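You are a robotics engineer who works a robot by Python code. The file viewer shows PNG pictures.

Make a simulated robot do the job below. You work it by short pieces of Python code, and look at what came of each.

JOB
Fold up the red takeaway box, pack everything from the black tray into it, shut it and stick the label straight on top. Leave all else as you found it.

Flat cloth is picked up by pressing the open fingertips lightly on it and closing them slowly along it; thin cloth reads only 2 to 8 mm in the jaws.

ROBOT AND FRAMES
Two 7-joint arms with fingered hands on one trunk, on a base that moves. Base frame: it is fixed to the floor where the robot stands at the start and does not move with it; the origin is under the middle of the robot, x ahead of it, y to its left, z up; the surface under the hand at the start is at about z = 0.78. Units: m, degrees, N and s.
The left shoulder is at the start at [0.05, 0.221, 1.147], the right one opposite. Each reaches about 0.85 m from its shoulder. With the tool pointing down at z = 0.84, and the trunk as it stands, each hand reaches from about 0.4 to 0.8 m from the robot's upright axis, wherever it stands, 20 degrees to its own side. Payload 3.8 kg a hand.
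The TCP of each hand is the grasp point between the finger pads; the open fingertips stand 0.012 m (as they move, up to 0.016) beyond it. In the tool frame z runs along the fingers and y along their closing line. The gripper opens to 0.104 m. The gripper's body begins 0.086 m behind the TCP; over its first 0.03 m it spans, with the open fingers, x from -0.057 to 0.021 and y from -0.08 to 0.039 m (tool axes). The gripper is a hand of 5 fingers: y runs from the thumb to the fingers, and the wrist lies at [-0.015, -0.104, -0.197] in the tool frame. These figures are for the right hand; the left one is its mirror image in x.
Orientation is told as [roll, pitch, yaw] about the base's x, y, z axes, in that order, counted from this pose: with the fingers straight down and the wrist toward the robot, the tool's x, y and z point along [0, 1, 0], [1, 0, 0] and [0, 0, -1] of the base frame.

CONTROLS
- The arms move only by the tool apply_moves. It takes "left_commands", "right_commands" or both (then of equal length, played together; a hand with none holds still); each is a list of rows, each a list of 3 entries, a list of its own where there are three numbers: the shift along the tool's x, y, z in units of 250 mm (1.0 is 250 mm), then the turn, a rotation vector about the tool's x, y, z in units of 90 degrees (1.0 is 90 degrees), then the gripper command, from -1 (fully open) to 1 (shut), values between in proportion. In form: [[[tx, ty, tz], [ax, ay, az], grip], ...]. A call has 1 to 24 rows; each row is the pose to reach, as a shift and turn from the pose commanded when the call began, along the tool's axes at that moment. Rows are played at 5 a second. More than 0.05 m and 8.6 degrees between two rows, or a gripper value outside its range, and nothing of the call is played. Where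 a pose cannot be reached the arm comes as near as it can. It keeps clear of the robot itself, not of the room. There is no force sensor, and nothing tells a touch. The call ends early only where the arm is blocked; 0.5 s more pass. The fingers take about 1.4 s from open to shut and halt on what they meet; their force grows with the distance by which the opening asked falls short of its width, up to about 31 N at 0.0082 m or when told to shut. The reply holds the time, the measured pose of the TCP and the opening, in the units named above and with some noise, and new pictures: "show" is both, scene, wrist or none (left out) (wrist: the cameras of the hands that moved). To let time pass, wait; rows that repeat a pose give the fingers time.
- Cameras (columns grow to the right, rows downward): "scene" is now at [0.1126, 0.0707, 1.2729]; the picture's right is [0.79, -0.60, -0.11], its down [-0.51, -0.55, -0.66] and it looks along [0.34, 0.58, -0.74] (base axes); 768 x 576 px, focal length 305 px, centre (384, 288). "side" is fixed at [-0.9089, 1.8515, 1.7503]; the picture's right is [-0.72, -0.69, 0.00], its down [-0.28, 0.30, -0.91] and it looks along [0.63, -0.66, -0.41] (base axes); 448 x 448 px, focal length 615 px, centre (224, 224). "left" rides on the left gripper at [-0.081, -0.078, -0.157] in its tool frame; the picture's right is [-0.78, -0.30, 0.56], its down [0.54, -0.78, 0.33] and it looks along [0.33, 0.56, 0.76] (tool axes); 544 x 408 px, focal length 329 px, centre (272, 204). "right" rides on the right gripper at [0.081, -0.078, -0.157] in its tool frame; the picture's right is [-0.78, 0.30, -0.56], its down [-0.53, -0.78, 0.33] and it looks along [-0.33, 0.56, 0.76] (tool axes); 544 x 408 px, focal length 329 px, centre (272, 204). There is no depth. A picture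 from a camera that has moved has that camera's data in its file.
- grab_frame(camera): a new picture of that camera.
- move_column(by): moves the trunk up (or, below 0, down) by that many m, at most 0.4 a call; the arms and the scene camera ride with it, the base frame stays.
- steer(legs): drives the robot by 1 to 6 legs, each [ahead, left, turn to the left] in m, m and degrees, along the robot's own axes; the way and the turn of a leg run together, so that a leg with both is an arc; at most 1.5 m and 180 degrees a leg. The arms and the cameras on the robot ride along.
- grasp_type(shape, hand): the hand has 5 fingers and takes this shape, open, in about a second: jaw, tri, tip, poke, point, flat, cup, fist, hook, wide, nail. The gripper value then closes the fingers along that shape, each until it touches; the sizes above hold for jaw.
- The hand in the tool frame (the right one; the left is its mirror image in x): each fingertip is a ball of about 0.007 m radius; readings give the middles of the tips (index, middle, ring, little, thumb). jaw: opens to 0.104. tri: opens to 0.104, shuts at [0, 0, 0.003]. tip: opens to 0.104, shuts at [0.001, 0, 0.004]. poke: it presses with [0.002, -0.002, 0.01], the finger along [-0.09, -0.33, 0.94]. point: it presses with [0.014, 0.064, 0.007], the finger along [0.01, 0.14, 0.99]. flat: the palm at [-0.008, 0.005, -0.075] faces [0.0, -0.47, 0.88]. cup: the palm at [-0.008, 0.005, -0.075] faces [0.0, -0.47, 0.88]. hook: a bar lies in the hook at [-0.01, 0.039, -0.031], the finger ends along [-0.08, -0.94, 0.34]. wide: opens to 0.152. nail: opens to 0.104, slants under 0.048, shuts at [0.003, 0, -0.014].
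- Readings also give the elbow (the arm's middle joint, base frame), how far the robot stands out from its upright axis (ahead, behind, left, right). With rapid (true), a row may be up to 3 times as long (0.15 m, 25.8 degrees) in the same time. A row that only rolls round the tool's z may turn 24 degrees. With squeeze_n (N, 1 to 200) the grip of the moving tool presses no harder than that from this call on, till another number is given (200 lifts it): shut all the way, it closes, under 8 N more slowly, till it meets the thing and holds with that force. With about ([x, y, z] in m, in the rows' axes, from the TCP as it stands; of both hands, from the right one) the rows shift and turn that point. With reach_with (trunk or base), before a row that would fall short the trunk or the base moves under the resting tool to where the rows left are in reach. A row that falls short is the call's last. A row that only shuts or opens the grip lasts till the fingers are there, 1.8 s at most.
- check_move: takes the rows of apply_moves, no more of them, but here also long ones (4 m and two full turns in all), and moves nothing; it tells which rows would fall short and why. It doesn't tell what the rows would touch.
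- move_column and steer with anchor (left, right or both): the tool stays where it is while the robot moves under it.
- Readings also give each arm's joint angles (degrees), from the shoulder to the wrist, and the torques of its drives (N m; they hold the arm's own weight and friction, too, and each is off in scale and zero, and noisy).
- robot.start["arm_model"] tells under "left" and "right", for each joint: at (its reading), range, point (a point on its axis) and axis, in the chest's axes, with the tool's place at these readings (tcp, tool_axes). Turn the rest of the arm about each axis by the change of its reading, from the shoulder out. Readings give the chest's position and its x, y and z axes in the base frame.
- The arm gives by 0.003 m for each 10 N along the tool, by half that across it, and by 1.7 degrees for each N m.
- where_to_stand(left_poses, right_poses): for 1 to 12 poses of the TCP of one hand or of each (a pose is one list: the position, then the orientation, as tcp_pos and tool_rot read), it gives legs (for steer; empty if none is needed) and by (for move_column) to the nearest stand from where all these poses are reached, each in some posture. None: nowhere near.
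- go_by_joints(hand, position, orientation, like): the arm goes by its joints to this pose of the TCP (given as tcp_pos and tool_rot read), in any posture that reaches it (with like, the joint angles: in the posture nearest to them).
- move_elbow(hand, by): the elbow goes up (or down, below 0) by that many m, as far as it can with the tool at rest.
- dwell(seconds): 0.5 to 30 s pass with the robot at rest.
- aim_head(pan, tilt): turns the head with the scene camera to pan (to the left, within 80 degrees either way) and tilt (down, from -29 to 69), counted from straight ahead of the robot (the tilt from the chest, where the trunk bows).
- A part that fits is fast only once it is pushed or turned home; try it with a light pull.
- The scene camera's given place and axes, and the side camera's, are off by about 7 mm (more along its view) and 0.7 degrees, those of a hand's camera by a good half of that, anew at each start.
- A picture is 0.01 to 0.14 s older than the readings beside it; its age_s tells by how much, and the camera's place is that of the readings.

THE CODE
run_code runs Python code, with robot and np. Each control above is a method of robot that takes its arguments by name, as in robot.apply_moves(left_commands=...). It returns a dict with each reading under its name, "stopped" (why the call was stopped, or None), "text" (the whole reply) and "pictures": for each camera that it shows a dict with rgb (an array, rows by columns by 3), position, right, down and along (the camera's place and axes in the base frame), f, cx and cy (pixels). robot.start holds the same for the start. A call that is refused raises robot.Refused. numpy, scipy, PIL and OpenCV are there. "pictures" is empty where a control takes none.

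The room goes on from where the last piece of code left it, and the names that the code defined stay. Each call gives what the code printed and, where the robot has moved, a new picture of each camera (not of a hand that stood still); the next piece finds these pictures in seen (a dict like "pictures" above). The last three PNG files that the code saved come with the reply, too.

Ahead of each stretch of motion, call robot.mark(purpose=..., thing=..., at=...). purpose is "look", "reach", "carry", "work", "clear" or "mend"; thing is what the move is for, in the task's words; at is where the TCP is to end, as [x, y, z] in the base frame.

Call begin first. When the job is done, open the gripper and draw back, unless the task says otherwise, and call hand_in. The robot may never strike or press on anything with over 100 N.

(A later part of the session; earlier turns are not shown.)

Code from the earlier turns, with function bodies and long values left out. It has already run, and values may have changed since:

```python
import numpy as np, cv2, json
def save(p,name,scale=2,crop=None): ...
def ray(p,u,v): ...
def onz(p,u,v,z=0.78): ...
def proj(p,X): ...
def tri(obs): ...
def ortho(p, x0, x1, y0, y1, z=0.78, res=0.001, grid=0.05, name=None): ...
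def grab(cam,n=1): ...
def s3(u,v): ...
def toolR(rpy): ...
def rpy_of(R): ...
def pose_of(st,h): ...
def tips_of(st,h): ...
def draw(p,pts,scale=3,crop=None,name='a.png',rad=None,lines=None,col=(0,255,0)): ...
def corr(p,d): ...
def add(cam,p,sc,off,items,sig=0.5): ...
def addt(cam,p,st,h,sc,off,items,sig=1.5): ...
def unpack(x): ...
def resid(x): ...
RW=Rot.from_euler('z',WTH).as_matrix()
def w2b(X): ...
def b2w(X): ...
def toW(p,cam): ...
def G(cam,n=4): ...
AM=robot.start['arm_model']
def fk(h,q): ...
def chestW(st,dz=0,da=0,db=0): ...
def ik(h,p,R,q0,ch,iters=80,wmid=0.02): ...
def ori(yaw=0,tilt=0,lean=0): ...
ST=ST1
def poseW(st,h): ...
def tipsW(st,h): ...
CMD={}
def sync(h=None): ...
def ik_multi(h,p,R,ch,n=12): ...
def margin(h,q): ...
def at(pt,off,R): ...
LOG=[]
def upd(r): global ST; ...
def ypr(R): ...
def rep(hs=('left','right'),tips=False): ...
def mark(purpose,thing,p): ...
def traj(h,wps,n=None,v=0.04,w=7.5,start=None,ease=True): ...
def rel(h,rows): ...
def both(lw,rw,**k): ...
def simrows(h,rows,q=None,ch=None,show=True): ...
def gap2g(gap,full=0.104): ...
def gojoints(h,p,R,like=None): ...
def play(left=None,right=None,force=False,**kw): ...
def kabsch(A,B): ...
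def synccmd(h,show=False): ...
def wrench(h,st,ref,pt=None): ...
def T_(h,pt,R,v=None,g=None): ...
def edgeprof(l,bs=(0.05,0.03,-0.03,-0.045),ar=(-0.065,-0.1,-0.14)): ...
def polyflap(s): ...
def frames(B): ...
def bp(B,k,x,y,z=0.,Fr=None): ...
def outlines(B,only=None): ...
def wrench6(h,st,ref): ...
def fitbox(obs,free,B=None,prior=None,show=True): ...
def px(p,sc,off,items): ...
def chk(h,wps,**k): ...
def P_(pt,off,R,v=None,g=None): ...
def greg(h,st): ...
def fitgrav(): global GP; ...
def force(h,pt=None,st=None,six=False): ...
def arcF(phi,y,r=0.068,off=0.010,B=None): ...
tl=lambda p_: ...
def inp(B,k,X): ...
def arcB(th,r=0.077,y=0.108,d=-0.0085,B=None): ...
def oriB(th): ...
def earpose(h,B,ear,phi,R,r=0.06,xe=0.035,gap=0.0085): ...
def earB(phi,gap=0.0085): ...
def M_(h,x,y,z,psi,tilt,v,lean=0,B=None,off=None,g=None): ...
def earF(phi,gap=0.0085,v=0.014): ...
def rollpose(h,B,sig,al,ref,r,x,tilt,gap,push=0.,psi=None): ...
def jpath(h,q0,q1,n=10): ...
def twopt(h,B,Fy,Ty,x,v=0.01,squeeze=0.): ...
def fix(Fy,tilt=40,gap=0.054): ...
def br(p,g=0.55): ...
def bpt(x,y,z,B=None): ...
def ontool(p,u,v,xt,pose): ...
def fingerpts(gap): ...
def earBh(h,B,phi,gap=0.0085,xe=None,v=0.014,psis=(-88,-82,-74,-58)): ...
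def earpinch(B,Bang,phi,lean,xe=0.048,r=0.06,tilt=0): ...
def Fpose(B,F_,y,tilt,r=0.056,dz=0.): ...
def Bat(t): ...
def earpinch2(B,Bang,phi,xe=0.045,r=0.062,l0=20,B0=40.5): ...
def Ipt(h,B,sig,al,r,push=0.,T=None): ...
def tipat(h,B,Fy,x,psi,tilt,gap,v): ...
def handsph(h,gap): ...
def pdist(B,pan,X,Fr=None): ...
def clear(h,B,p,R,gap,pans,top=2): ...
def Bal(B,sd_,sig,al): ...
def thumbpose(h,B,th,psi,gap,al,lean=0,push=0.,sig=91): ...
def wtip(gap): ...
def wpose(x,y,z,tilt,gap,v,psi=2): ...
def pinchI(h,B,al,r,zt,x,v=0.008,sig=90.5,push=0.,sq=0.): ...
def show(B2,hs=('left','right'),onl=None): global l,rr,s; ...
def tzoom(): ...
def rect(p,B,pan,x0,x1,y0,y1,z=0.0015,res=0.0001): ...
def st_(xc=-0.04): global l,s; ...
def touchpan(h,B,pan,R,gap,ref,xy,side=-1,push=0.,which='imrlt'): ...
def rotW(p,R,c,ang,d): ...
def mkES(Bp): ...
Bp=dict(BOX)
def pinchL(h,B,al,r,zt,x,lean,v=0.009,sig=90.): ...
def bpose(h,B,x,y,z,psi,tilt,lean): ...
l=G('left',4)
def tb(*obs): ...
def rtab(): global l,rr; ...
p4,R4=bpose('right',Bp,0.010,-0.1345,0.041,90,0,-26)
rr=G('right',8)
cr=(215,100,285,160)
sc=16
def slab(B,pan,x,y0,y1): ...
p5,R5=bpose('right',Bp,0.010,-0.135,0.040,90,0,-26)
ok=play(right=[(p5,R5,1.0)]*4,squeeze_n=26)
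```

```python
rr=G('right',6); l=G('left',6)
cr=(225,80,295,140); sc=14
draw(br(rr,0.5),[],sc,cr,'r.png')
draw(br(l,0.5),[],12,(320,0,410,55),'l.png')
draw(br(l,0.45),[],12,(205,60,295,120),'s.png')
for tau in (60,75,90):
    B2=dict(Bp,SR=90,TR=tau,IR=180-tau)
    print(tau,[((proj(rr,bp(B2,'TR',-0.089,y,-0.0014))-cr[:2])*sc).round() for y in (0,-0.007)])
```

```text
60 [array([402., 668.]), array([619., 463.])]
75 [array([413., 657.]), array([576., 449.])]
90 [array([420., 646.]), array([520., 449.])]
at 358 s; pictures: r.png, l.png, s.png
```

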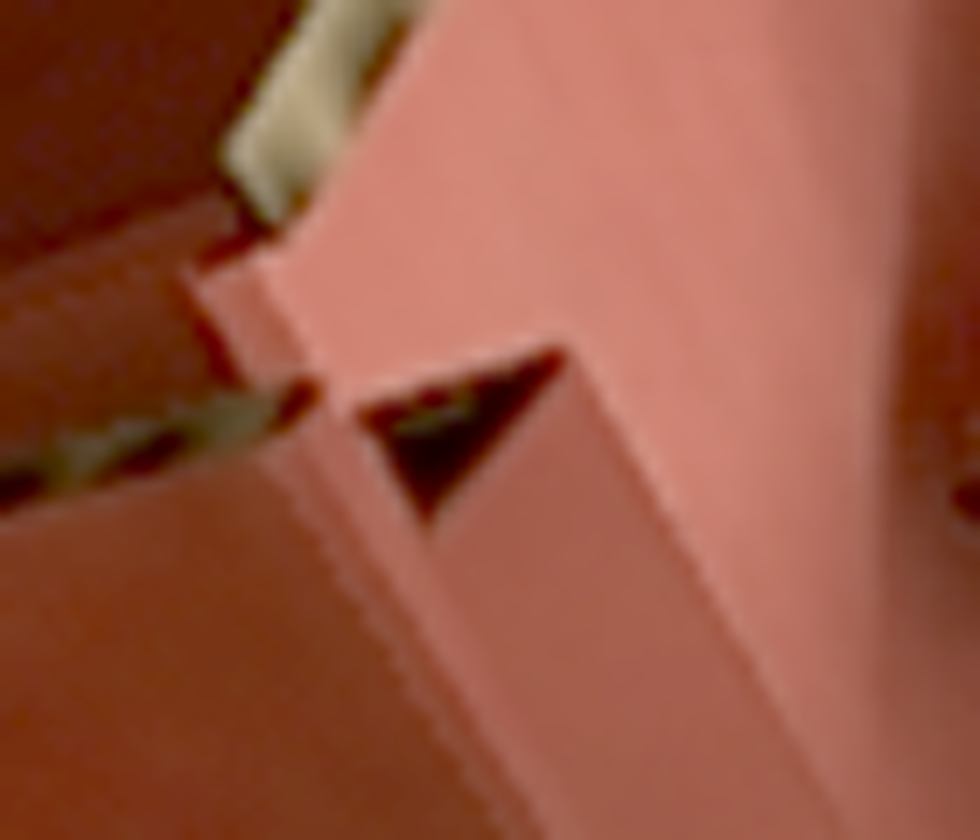

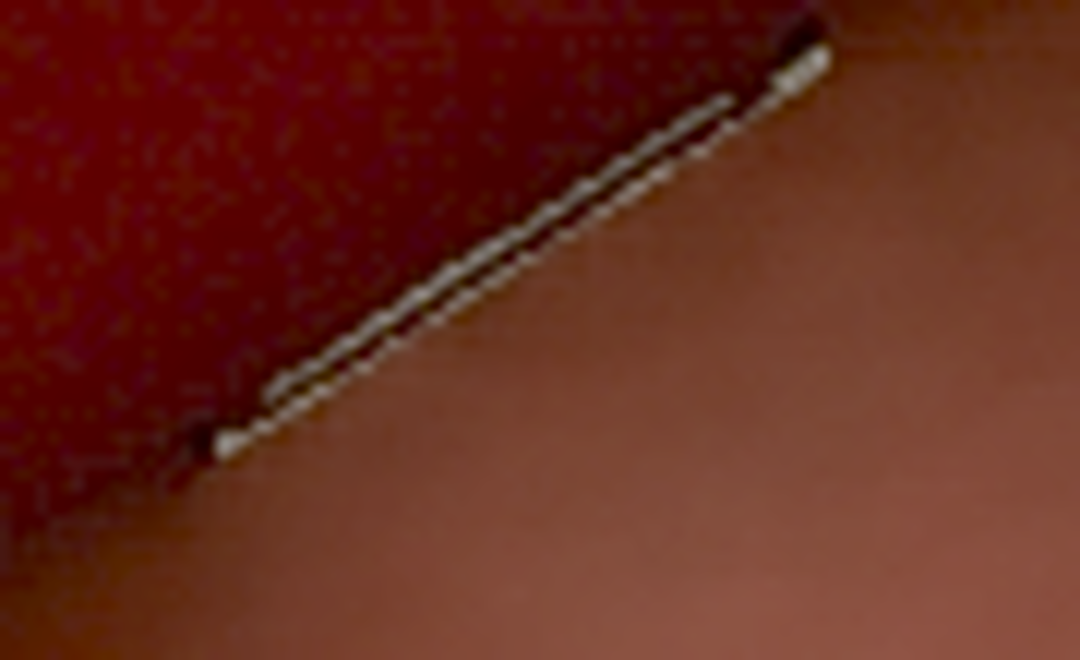

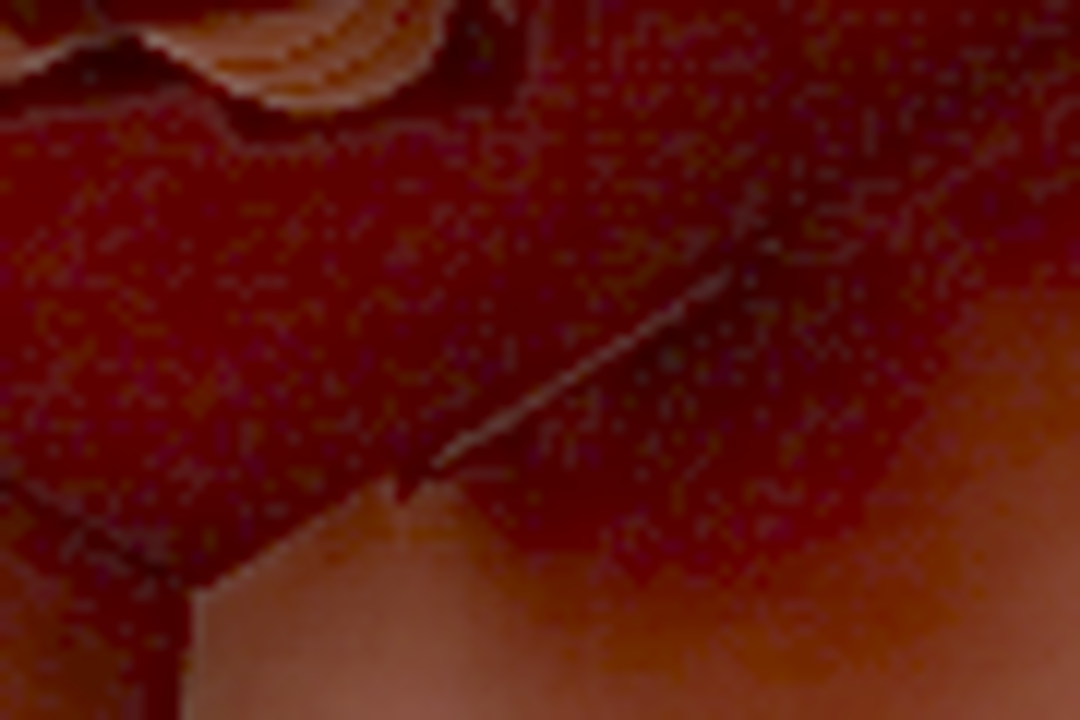

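```python
def rtab2():
    global l,rr
    rep(['left','right'],False); print(force('right',bp(Bp,'base',-0.04,-0.131,0.087)),'TCP',inp(Bp,'base',poseW(ST,'right')[0]).round(4),'tips',np.array([inp(Bp,'base',t) for t in tipsW(ST,'right')]).round(4).tolist())
    l=G('left',4); rr=G('right',4)
    draw(br(l,0.5),[],4,(100,0,440,170),'l.png')
    u=proj(rr,bp(Bp,'base',-0.089,-0.135,0.085)).astype(int); cr=(u[0]-35,u[1]-30,u[0]+35,u[1]+30); sc=14
    draw(br(rr,0.5),[],sc,cr,'r.png')
    for tau in (75,90):
        B2=dict(Bp,SR=90,TR=tau,IR=180-tau); print(tau,np.diff([((proj(rr,bp(B2,'TR',-0.089,y,-0.0014))-cr[:2])*sc).round() for y in (0,-0.007)],axis=0))
pa,Ra=bpose('right',Bp,0.010,-0.1345,0.022,90,0,-33)
pb,Rb=bpose('right',Bp,0.010,-0.1345,0.005,90,0,-36)
mark('work','top of the right inner wall',pb)
ok=play(right=traj('right',[(pa,Ra,1.0,0.005),(pb,Rb,1.0,0.004)]),squeeze_n=11)
print(ok); rtab2()
```

```text
True
left p [-0.097   0.0631  0.7954] err mm [-0.4 -3.2 11.9] ytl [-91.6   0.6   8.7] gap 0.0001 q [ 35.  28. -44.  86.  70. -66. -65.] tq [3.39, 3.0, -0.55, 0.12, -0.85, -1.02, -0.18]
right p [-0.1655 -0.0813  0.8016] err mm [-0.1  1.  15.1] ytl [ 66.4   0.8 -34.5] gap 0.0107 q [ 16.  47. -56. 121.   3. -46.  -4.] tq [-2.75, 5.91, -4.82, -0.38, 0.99, -0.43, -0.74]
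[ 0.4 -9.9 27.4] TCP [ 0.0095 -0.1336  0.0201] tips [[0.007, -0.126, 0.0146], [0.0201, -0.1233, 0.0255], [0.0313, -0.1227, 0.0369], [0.0376, -0.1237, 0.0542], [0.0124, -0.1455, 0.0192]]
75 [[ 133. -229.]]
90 [[  43. -228.]]
at 360 s; pictures: scene, right, side, l.png, r.png
```

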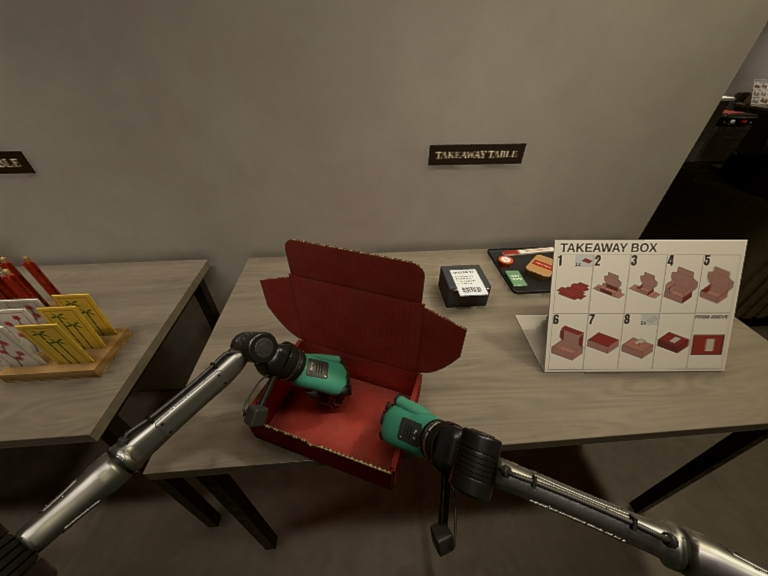

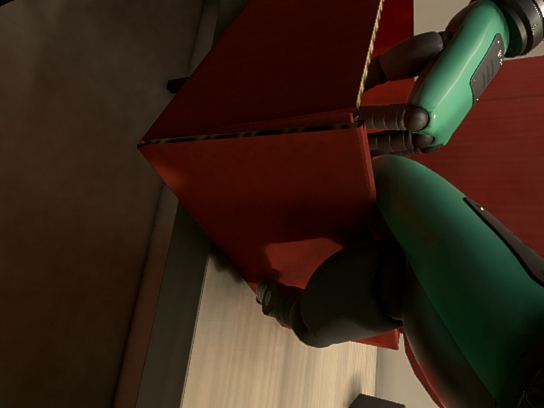

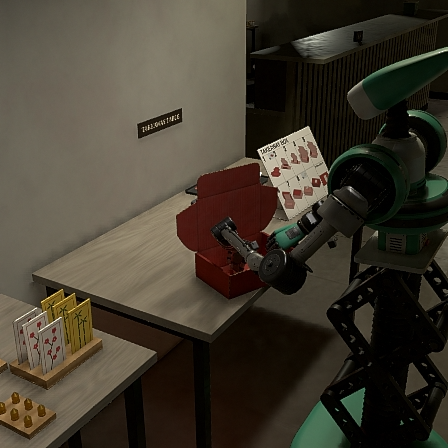

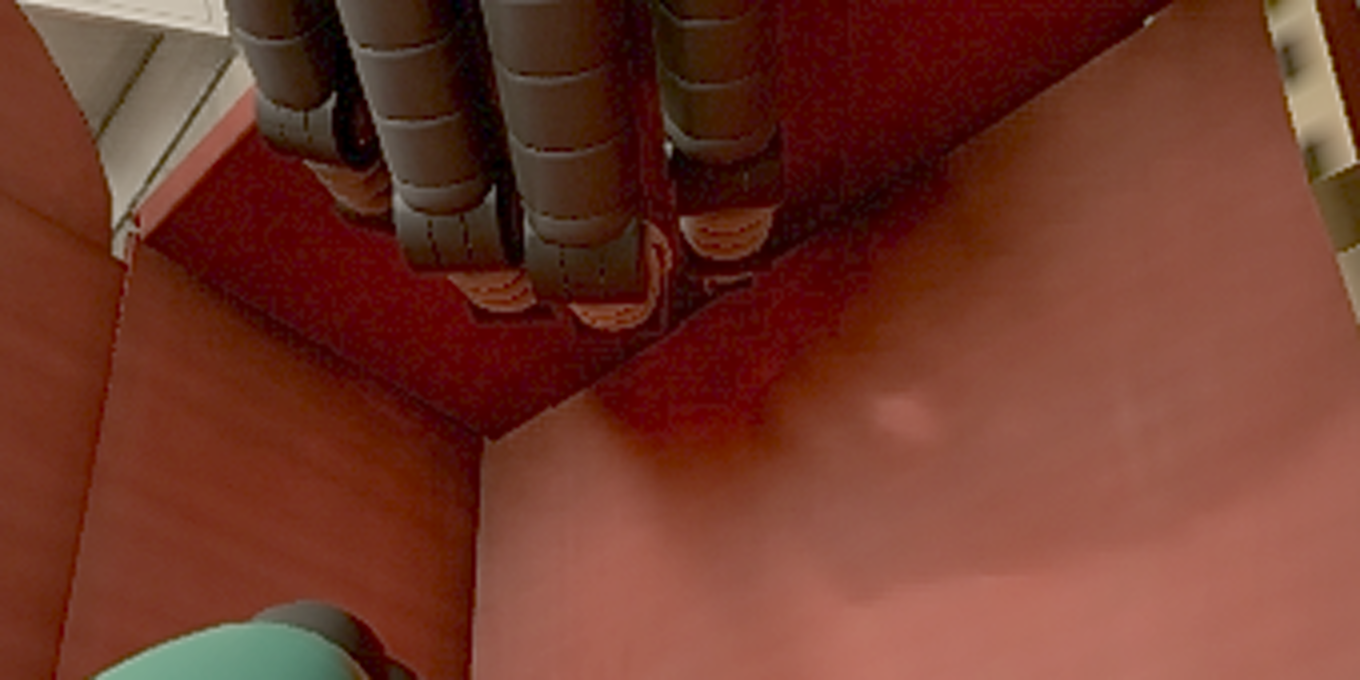

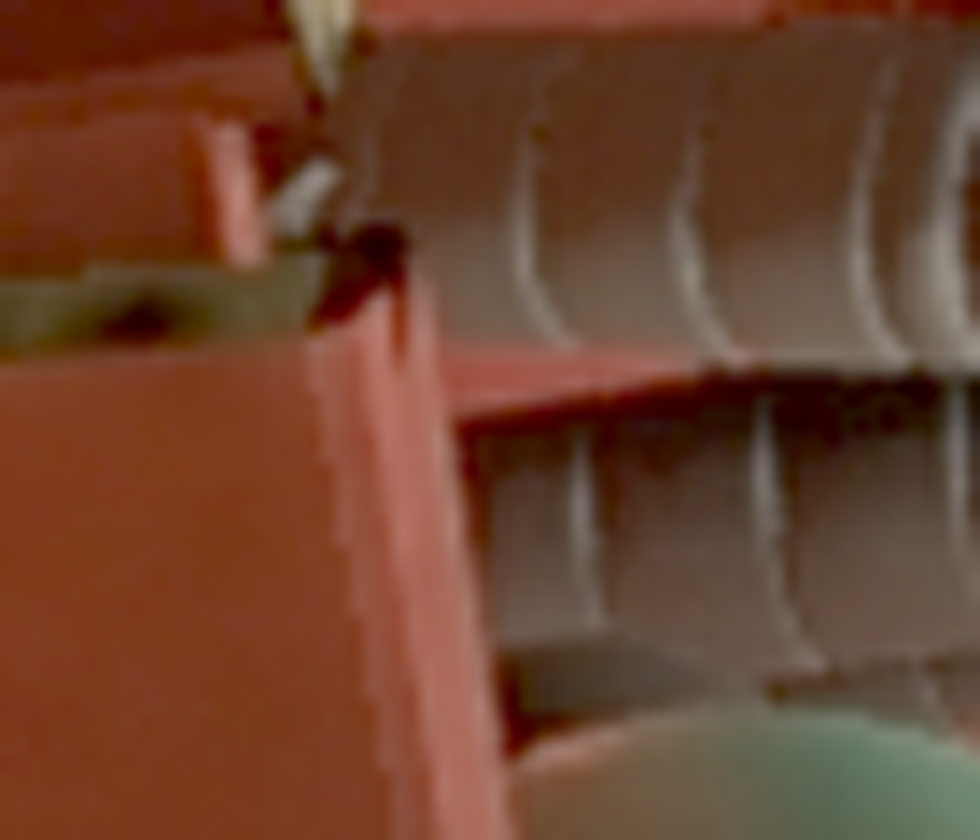

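```python
print(ST['text'][:3000])
s=G('scene',6)
for nm,(u,v) in dict(r1=(740,319),r2=(767,343),f1=(767,428),f2=(560,441)).items(): print(nm,onz(s,u,v,0.78).round(3))
draw(br(s,0.7),[],4,(470,220,768,450),'s.png')
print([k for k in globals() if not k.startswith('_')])
```

```text
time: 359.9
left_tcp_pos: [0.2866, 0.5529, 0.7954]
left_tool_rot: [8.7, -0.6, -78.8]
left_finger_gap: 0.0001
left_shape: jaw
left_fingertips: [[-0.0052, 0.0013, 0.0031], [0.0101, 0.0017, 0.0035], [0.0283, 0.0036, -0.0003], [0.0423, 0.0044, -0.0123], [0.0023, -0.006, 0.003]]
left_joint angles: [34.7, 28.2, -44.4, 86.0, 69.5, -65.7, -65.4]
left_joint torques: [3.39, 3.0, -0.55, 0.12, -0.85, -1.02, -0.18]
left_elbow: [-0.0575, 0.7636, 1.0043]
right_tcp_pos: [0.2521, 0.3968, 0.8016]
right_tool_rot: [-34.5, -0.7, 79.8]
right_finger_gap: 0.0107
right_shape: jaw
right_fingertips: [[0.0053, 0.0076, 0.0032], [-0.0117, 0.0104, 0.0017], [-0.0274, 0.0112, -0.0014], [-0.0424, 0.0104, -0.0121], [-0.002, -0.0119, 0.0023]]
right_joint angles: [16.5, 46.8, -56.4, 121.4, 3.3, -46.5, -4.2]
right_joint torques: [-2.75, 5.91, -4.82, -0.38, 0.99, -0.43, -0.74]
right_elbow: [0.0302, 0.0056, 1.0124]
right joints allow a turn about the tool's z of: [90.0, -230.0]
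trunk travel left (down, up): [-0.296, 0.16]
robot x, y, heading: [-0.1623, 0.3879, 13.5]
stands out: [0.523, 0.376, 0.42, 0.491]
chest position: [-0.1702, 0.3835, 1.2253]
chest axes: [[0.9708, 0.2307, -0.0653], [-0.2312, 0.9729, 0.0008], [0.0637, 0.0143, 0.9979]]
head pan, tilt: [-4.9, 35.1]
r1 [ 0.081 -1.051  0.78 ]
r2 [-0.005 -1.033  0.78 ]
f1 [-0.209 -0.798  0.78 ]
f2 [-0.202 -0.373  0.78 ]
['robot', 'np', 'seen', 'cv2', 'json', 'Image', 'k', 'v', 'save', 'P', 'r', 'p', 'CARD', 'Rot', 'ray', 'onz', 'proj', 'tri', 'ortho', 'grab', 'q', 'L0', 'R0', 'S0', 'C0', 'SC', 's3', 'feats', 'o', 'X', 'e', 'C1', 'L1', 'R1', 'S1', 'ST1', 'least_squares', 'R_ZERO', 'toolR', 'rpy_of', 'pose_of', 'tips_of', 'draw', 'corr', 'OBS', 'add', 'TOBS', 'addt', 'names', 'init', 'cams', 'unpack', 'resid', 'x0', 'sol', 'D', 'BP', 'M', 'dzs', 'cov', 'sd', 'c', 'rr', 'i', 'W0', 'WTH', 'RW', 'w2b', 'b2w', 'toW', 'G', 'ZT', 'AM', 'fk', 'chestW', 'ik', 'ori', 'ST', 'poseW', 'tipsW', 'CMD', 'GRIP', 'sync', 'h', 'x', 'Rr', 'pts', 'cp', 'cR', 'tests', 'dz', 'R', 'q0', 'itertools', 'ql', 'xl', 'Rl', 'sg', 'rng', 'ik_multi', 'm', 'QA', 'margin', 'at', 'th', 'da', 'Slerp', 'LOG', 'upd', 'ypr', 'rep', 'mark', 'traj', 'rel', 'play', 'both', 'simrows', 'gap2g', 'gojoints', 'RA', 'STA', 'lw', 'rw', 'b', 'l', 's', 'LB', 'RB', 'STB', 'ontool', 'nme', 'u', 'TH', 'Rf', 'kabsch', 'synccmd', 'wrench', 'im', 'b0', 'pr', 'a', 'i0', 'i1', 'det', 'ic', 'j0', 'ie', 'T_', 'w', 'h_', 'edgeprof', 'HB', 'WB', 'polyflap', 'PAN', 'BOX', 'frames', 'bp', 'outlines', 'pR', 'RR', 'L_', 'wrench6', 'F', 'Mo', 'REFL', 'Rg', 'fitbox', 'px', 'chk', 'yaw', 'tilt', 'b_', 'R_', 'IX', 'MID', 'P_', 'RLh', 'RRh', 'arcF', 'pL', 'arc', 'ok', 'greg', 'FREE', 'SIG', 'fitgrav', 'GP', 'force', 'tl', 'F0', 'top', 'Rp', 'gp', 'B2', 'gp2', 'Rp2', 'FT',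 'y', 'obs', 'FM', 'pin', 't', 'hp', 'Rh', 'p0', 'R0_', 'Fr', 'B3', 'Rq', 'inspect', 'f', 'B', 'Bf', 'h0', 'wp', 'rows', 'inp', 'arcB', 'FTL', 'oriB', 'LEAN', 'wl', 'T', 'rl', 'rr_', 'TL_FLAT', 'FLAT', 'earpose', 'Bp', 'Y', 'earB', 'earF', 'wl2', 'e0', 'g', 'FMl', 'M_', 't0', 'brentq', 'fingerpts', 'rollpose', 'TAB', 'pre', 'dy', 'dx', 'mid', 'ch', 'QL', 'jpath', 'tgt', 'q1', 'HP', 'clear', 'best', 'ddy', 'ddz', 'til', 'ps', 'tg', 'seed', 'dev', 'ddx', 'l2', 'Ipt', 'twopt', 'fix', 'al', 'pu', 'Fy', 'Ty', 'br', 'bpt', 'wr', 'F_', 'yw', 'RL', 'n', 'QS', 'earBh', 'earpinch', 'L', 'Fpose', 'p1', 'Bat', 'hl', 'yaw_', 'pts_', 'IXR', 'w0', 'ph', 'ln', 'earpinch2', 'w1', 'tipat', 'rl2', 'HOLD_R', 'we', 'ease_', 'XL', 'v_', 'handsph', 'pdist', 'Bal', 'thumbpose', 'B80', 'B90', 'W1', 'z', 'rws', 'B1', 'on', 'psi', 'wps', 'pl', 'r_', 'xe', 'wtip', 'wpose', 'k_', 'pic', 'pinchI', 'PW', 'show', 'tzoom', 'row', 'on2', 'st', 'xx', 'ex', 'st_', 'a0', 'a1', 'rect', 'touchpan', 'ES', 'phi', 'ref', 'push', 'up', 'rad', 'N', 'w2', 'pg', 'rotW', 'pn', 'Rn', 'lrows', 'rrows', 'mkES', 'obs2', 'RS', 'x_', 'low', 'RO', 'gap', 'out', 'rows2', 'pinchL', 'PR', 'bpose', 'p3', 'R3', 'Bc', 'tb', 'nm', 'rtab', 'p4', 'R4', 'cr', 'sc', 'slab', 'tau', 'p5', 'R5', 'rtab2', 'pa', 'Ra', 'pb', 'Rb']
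at 360 s; pictures: s.png
```

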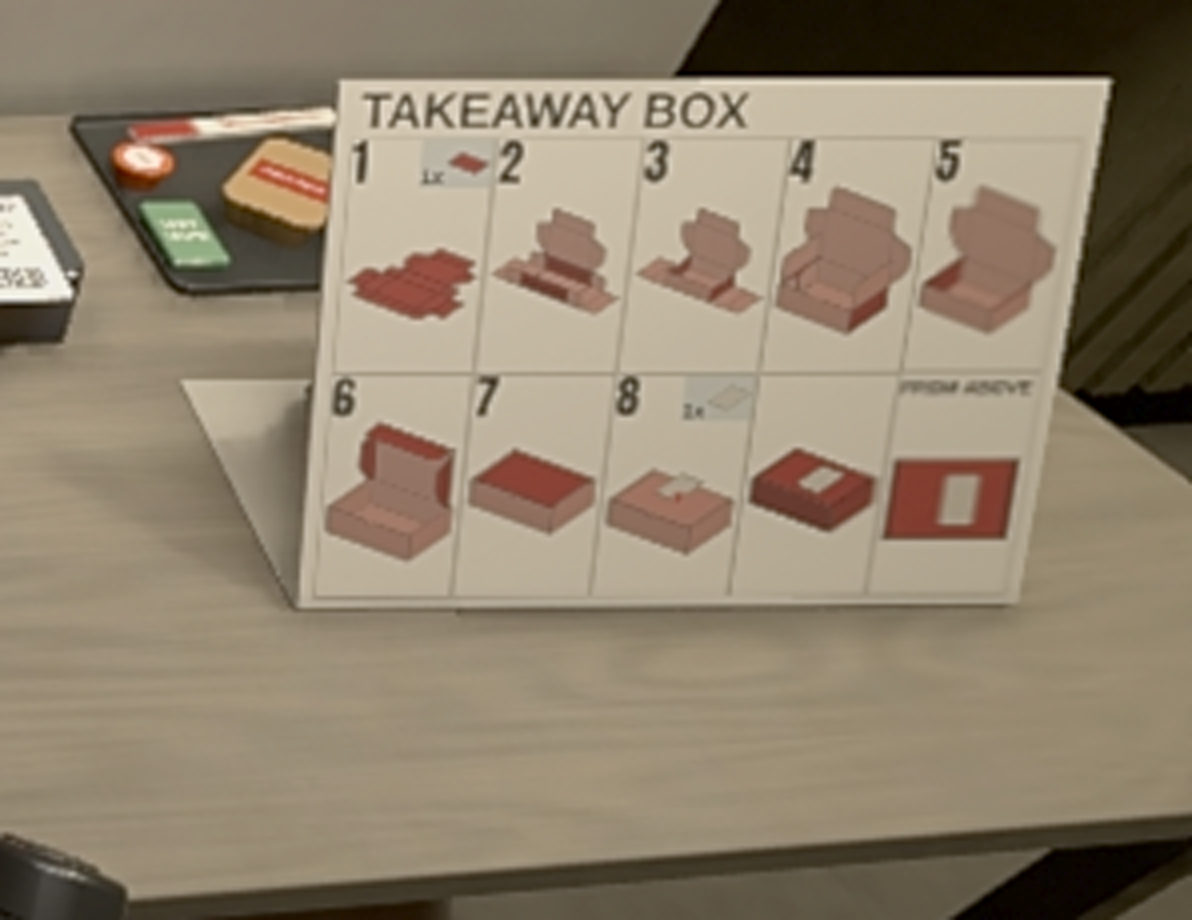

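```python
sd0=G('side',6)
ax=np.array([-0.571,0.003,0])
L=[]
for z,r_ in ((0.78,0.15),(0.78,0.2),(0.30,0.37),(1.0,0.15)):
    L.append(np.array([ax+[r_*np.cos(t),r_*np.sin(t),z] for t in np.linspace(0,2*np.pi,40)]))
L.append(np.array([ax+[0,0,0.2],ax+[0,0,1.3]]))
draw(br(sd0,0.5),[],3,(148,100,448,448),'s.png',lines=L)
def bposeW(p,R):
    return list(map(float,w2b(p)))+list(map(float,rpy_of(RW@R)))
for pts in ([(0.46,-0.62,0.79)],[(0.46,-0.62,0.79),(0.35,-0.8,0.8),(0.31,-0.5,0.79)],[(0.46,-0.62,0.79),(0.35,-0.8,0.8),(-0.02,-0.15,0.8)]):
    r=robot.where_to_stand(right_poses=[bposeW(np.array(p),ori(0,20,0)) for p in pts]); print(r['text'][:500])
```

```text
legs: [[0.225, -0.3, 0.0], [0.0, 0.0, 15.0]]
by: -0.2
legs: [[0.225, -0.3, 0.0], [0.0, 0.0, 15.0]]
by: -0.2
legs: [[0.225, -0.45, 0.0], [0.0, 0.0, 30.0]]
by: -0.2
at 360 s; pictures: scene, side, s.png
```

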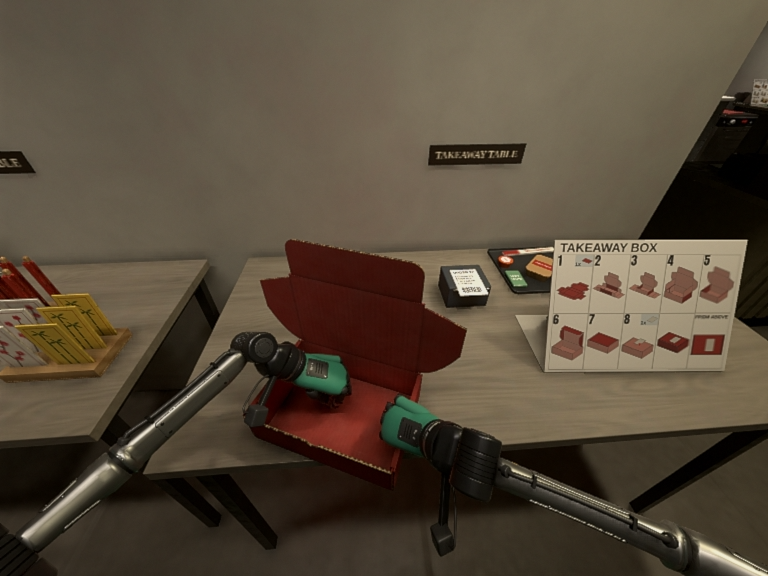

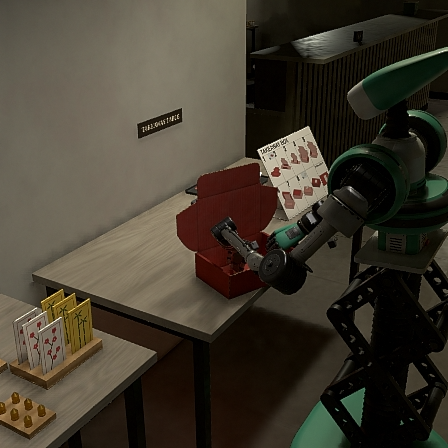

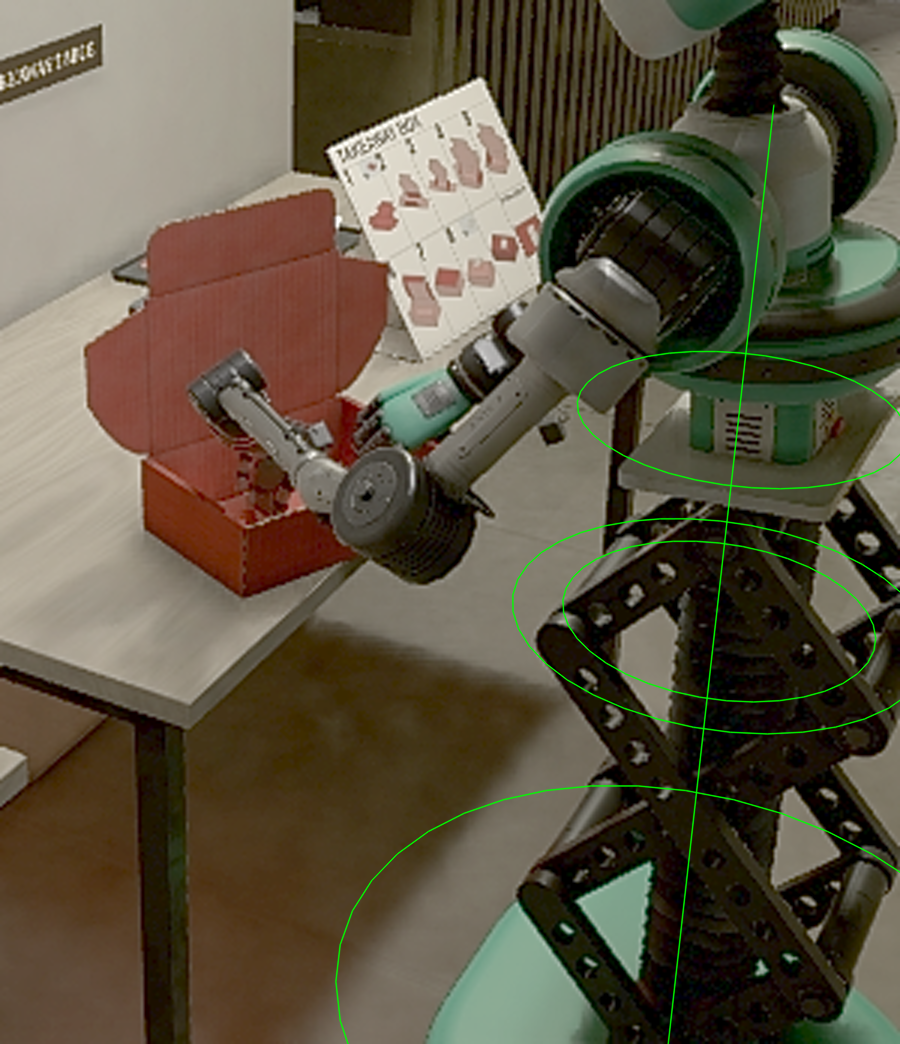

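```python
def s3(u,v): return 148+u/3,100+v/3
for z in (0.93,0.95,0.97):
    print(z,[ (onz(sd0,*s3(*uv),z)-[-0.571,0.003,0]).round(3)[:2] for uv in ((620,470),(830,505),(680,393))])
def onb(p,u,v,b):
    d=ray(p,u,v); return p['position']+d*(b-p['position'][1])/d[1]
for bb in (0.09,0.11,0.13):
    print(bb,[(onb(sd0,*s3(*uv),bb)-[-0.571,0,0]).round(3)[[0,2]] for uv in ((555,640),(865,738),(535,895),(822,1003),(690,800),(735,540))])
q=np.array(ST['right_joint angles']); x,Rr,pts,axs=fk('right',q); print(pts.round(3),axs.round(2),AM['right']['range'])
print(ST['right_elbow'], w2b(chestW(ST)[0]+chestW(ST)[1]@pts[3]))
print([(k,v) for k,v in robot.start.items() if k.startswith('chest') or k.startswith('trunk')])
print(len(LOG), type(LOG[0]))
for r in LOG[::25]:
    try: print(r['time'],r['chest position'],r['chest axes'][0],r['robot x, y, heading'],r['trunk travel left (down, up)'])
    except Exception as e: print(e); break
```

```text
0.93 [array([0.1  , 0.031]), array([-0.094,  0.003]), array([ 0.107, -0.17 ])]
0.95 [array([0.088, 0.069]), array([-0.101,  0.042]), array([ 0.095, -0.127])]
0.97 [array([0.076, 0.107]), array([-0.109,  0.081]), array([ 0.082, -0.084])]
0.09 [array([0.134, 0.757]), array([-0.169,  0.747]), array([0.136, 0.439]), array([-0.167,  0.432]), array([-0.016,  0.62 ]), array([-0.031,  0.916])]
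0.11 [array([0.127, 0.77 ]), array([-0.172,  0.76 ]), array([0.129, 0.456]), array([-0.17,  0.45]), array([-0.021,  0.635]), array([-0.036,  0.927])]
0.13 [array([0.12 , 0.783]), array([-0.175,  0.774]), array([0.121, 0.474]), array([-0.173,  0.467]), array([-0.026,  0.65 ]), array([-0.041,  0.938])]
[[ 0.04  -0.152  0.   ]
 [ 0.04  -0.221  0.   ]
 [ 0.057 -0.285 -0.057]
 [ 0.117 -0.417 -0.204]
 [ 0.185 -0.336 -0.229]
 [ 0.297 -0.143 -0.234]
 [ 0.335 -0.122 -0.267]] [[ 0.   -1.   -0.  ]
 [-0.96  0.   -0.28]
 [ 0.19 -0.73 -0.66]
 [ 0.68 -0.38  0.62]
 [ 0.5   0.87 -0.02]
 [ 0.71 -0.4   0.58]
 [ 0.7   0.38 -0.61]] [[-66.0, 170.0], [-23.0, 147.0], [-147.0, 147.0], [2.0, 144.0], [-164.0, 164.0], [-115.0, 115.0], [-172.0, 172.0]]
[0.0302, 0.0056, 1.0124] [0.0272 0.0017 1.0137]
[('trunk travel left (down, up)', [-0.225, 0.231]), ('chest position', [0.0105, 0.0003, 1.1519]), ('chest axes', [[0.99, 0.0, -0.141], [0.0, 1.0, -0.0001], [0.141, 0.0001, 0.99]])]
124 <class 'dict'>
10.4 [-0.1463, 0.3891, 1.1534] [0.9632, 0.229, -0.1406] [-0.1623, 0.388, 13.5] [-0.225, 0.231]
86.7 [-0.166, 0.384, 1.222] [0.9705, 0.2307, -0.0704] [-0.1623, 0.388, 13.5] [-0.295, 0.161]
164.1 [-0.169, 0.3842, 1.2247] [0.9707, 0.2308, -0.067] [-0.1623, 0.388, 13.5] [-0.295, 0.161]
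242.5 [-0.168, 0.3846, 1.2241] [0.9707, 0.2307, -0.0675] [-0.1623, 0.388, 13.5] [-0.296, 0.16]
297.2 [-0.1686, 0.3848, 1.2256] [0.9706, 0.2309, -0.068] [-0.1624, 0.388, 13.5] [-0.296, 0.16]
at 360 s; pictures: none, as the robot has not moved
```

```python
pc,Rc=bpose('right',Bp,0.0095,-0.1340,0.0245,90,0,-33)
Bt=dict(Bp,a=-0.05,b=-0.03,yaw=0.0)
pd_,Rd=bpose('right',Bt,0.0095,-0.1340,0.0255,90,0,-33)
r1=traj('right',[(pc,Rc,1.0,0.006)])
pl,Rl=CMD['left']
l1=traj('left',[(pl+[0,-0.003,0.015],Rl,1.0,0.012),(pl+[-0.01,0.01,0.125],Rl,1.0,0.04),((-0.21,0.23,0.97),ori(-40,10,0),0.3,0.035)])
print(len(r1),len(l1))
lrows=[(pl,Rl,1.0)]*len(r1)+l1
r2=traj('right',[(pd_,Rd,1.0,0.014)],start=r1[-1],w=3.0)
rrows=r1+[r1[-1]]*5+r2
print(len(lrows),len(rrows))
chk('left',lrows); chk('right',rrows)
```

```text
5 13
18 22
left every row is in reach
right every row is in reach
at 360 s; pictures: scene, side
```

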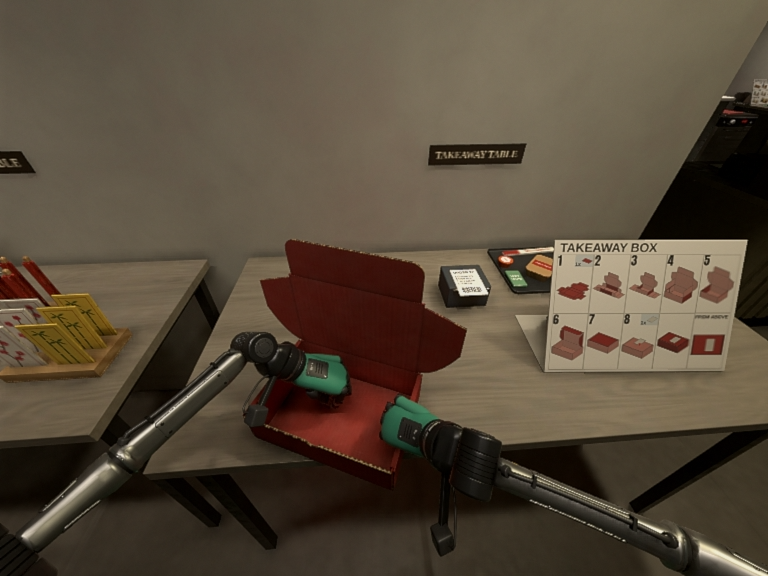

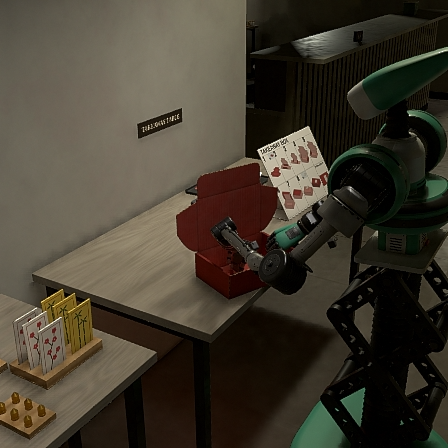

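```python
l1=traj('left',[(pl+[0,-0.003,0.015],Rl,1.0,0.012),(pl+[-0.005,0.01,0.125],Rl,1.0,0.04),((-0.13,0.25,0.94),ori(-55,10,0),0.6,0.035)])
lrows=[(pl,Rl,1.0)]*len(r1)+l1
simrows('left',lrows); simrows('right',rrows)
mark('carry','red takeaway box',pd_)
ok=play(left=lrows,right=rrows,squeeze_n=14)
print(ok); show(dict(Bt,SR=90,TR=90,IR=90),hs=('right',),onl=['base','F','B','TR','TL','lid','fL','fR','tuck'])
```

```text
left 16 rows worst [0.    0.001] margin 31 q [ 14.  73. -20. 113.  98. -48. -38.] elbow [-0.5   0.5   1.13]
right 22 rows worst [0.    0.002] margin 22 q [ 46.  54. -68.  92.  87. -30. -81.] elbow [-0.4  -0.44  1.08]
True
right p [-0.0416 -0.1636  0.806 ] err mm [-1.1  0.4 -1. ] ytl [ 89.9   0.  -33. ] gap 0.0096 q [ 48.  55. -72.  94.  88. -27. -79.] tq [9.96, 6.06, 7.51, 5.13, 0.17, 0.97, -0.1]
[0.1 0.2 0.2] [-0.   0.7 -1.4]
right tips box [[0.0054, -0.1242, 0.0185], [0.0183, -0.1231, 0.0272], [0.0301, -0.1217, 0.04], [0.0363, -0.1236, 0.0569], [0.0111, -0.1435, 0.024]]
at 365 s; pictures: scene, right, left, side, s.png, l.png, r.png
```

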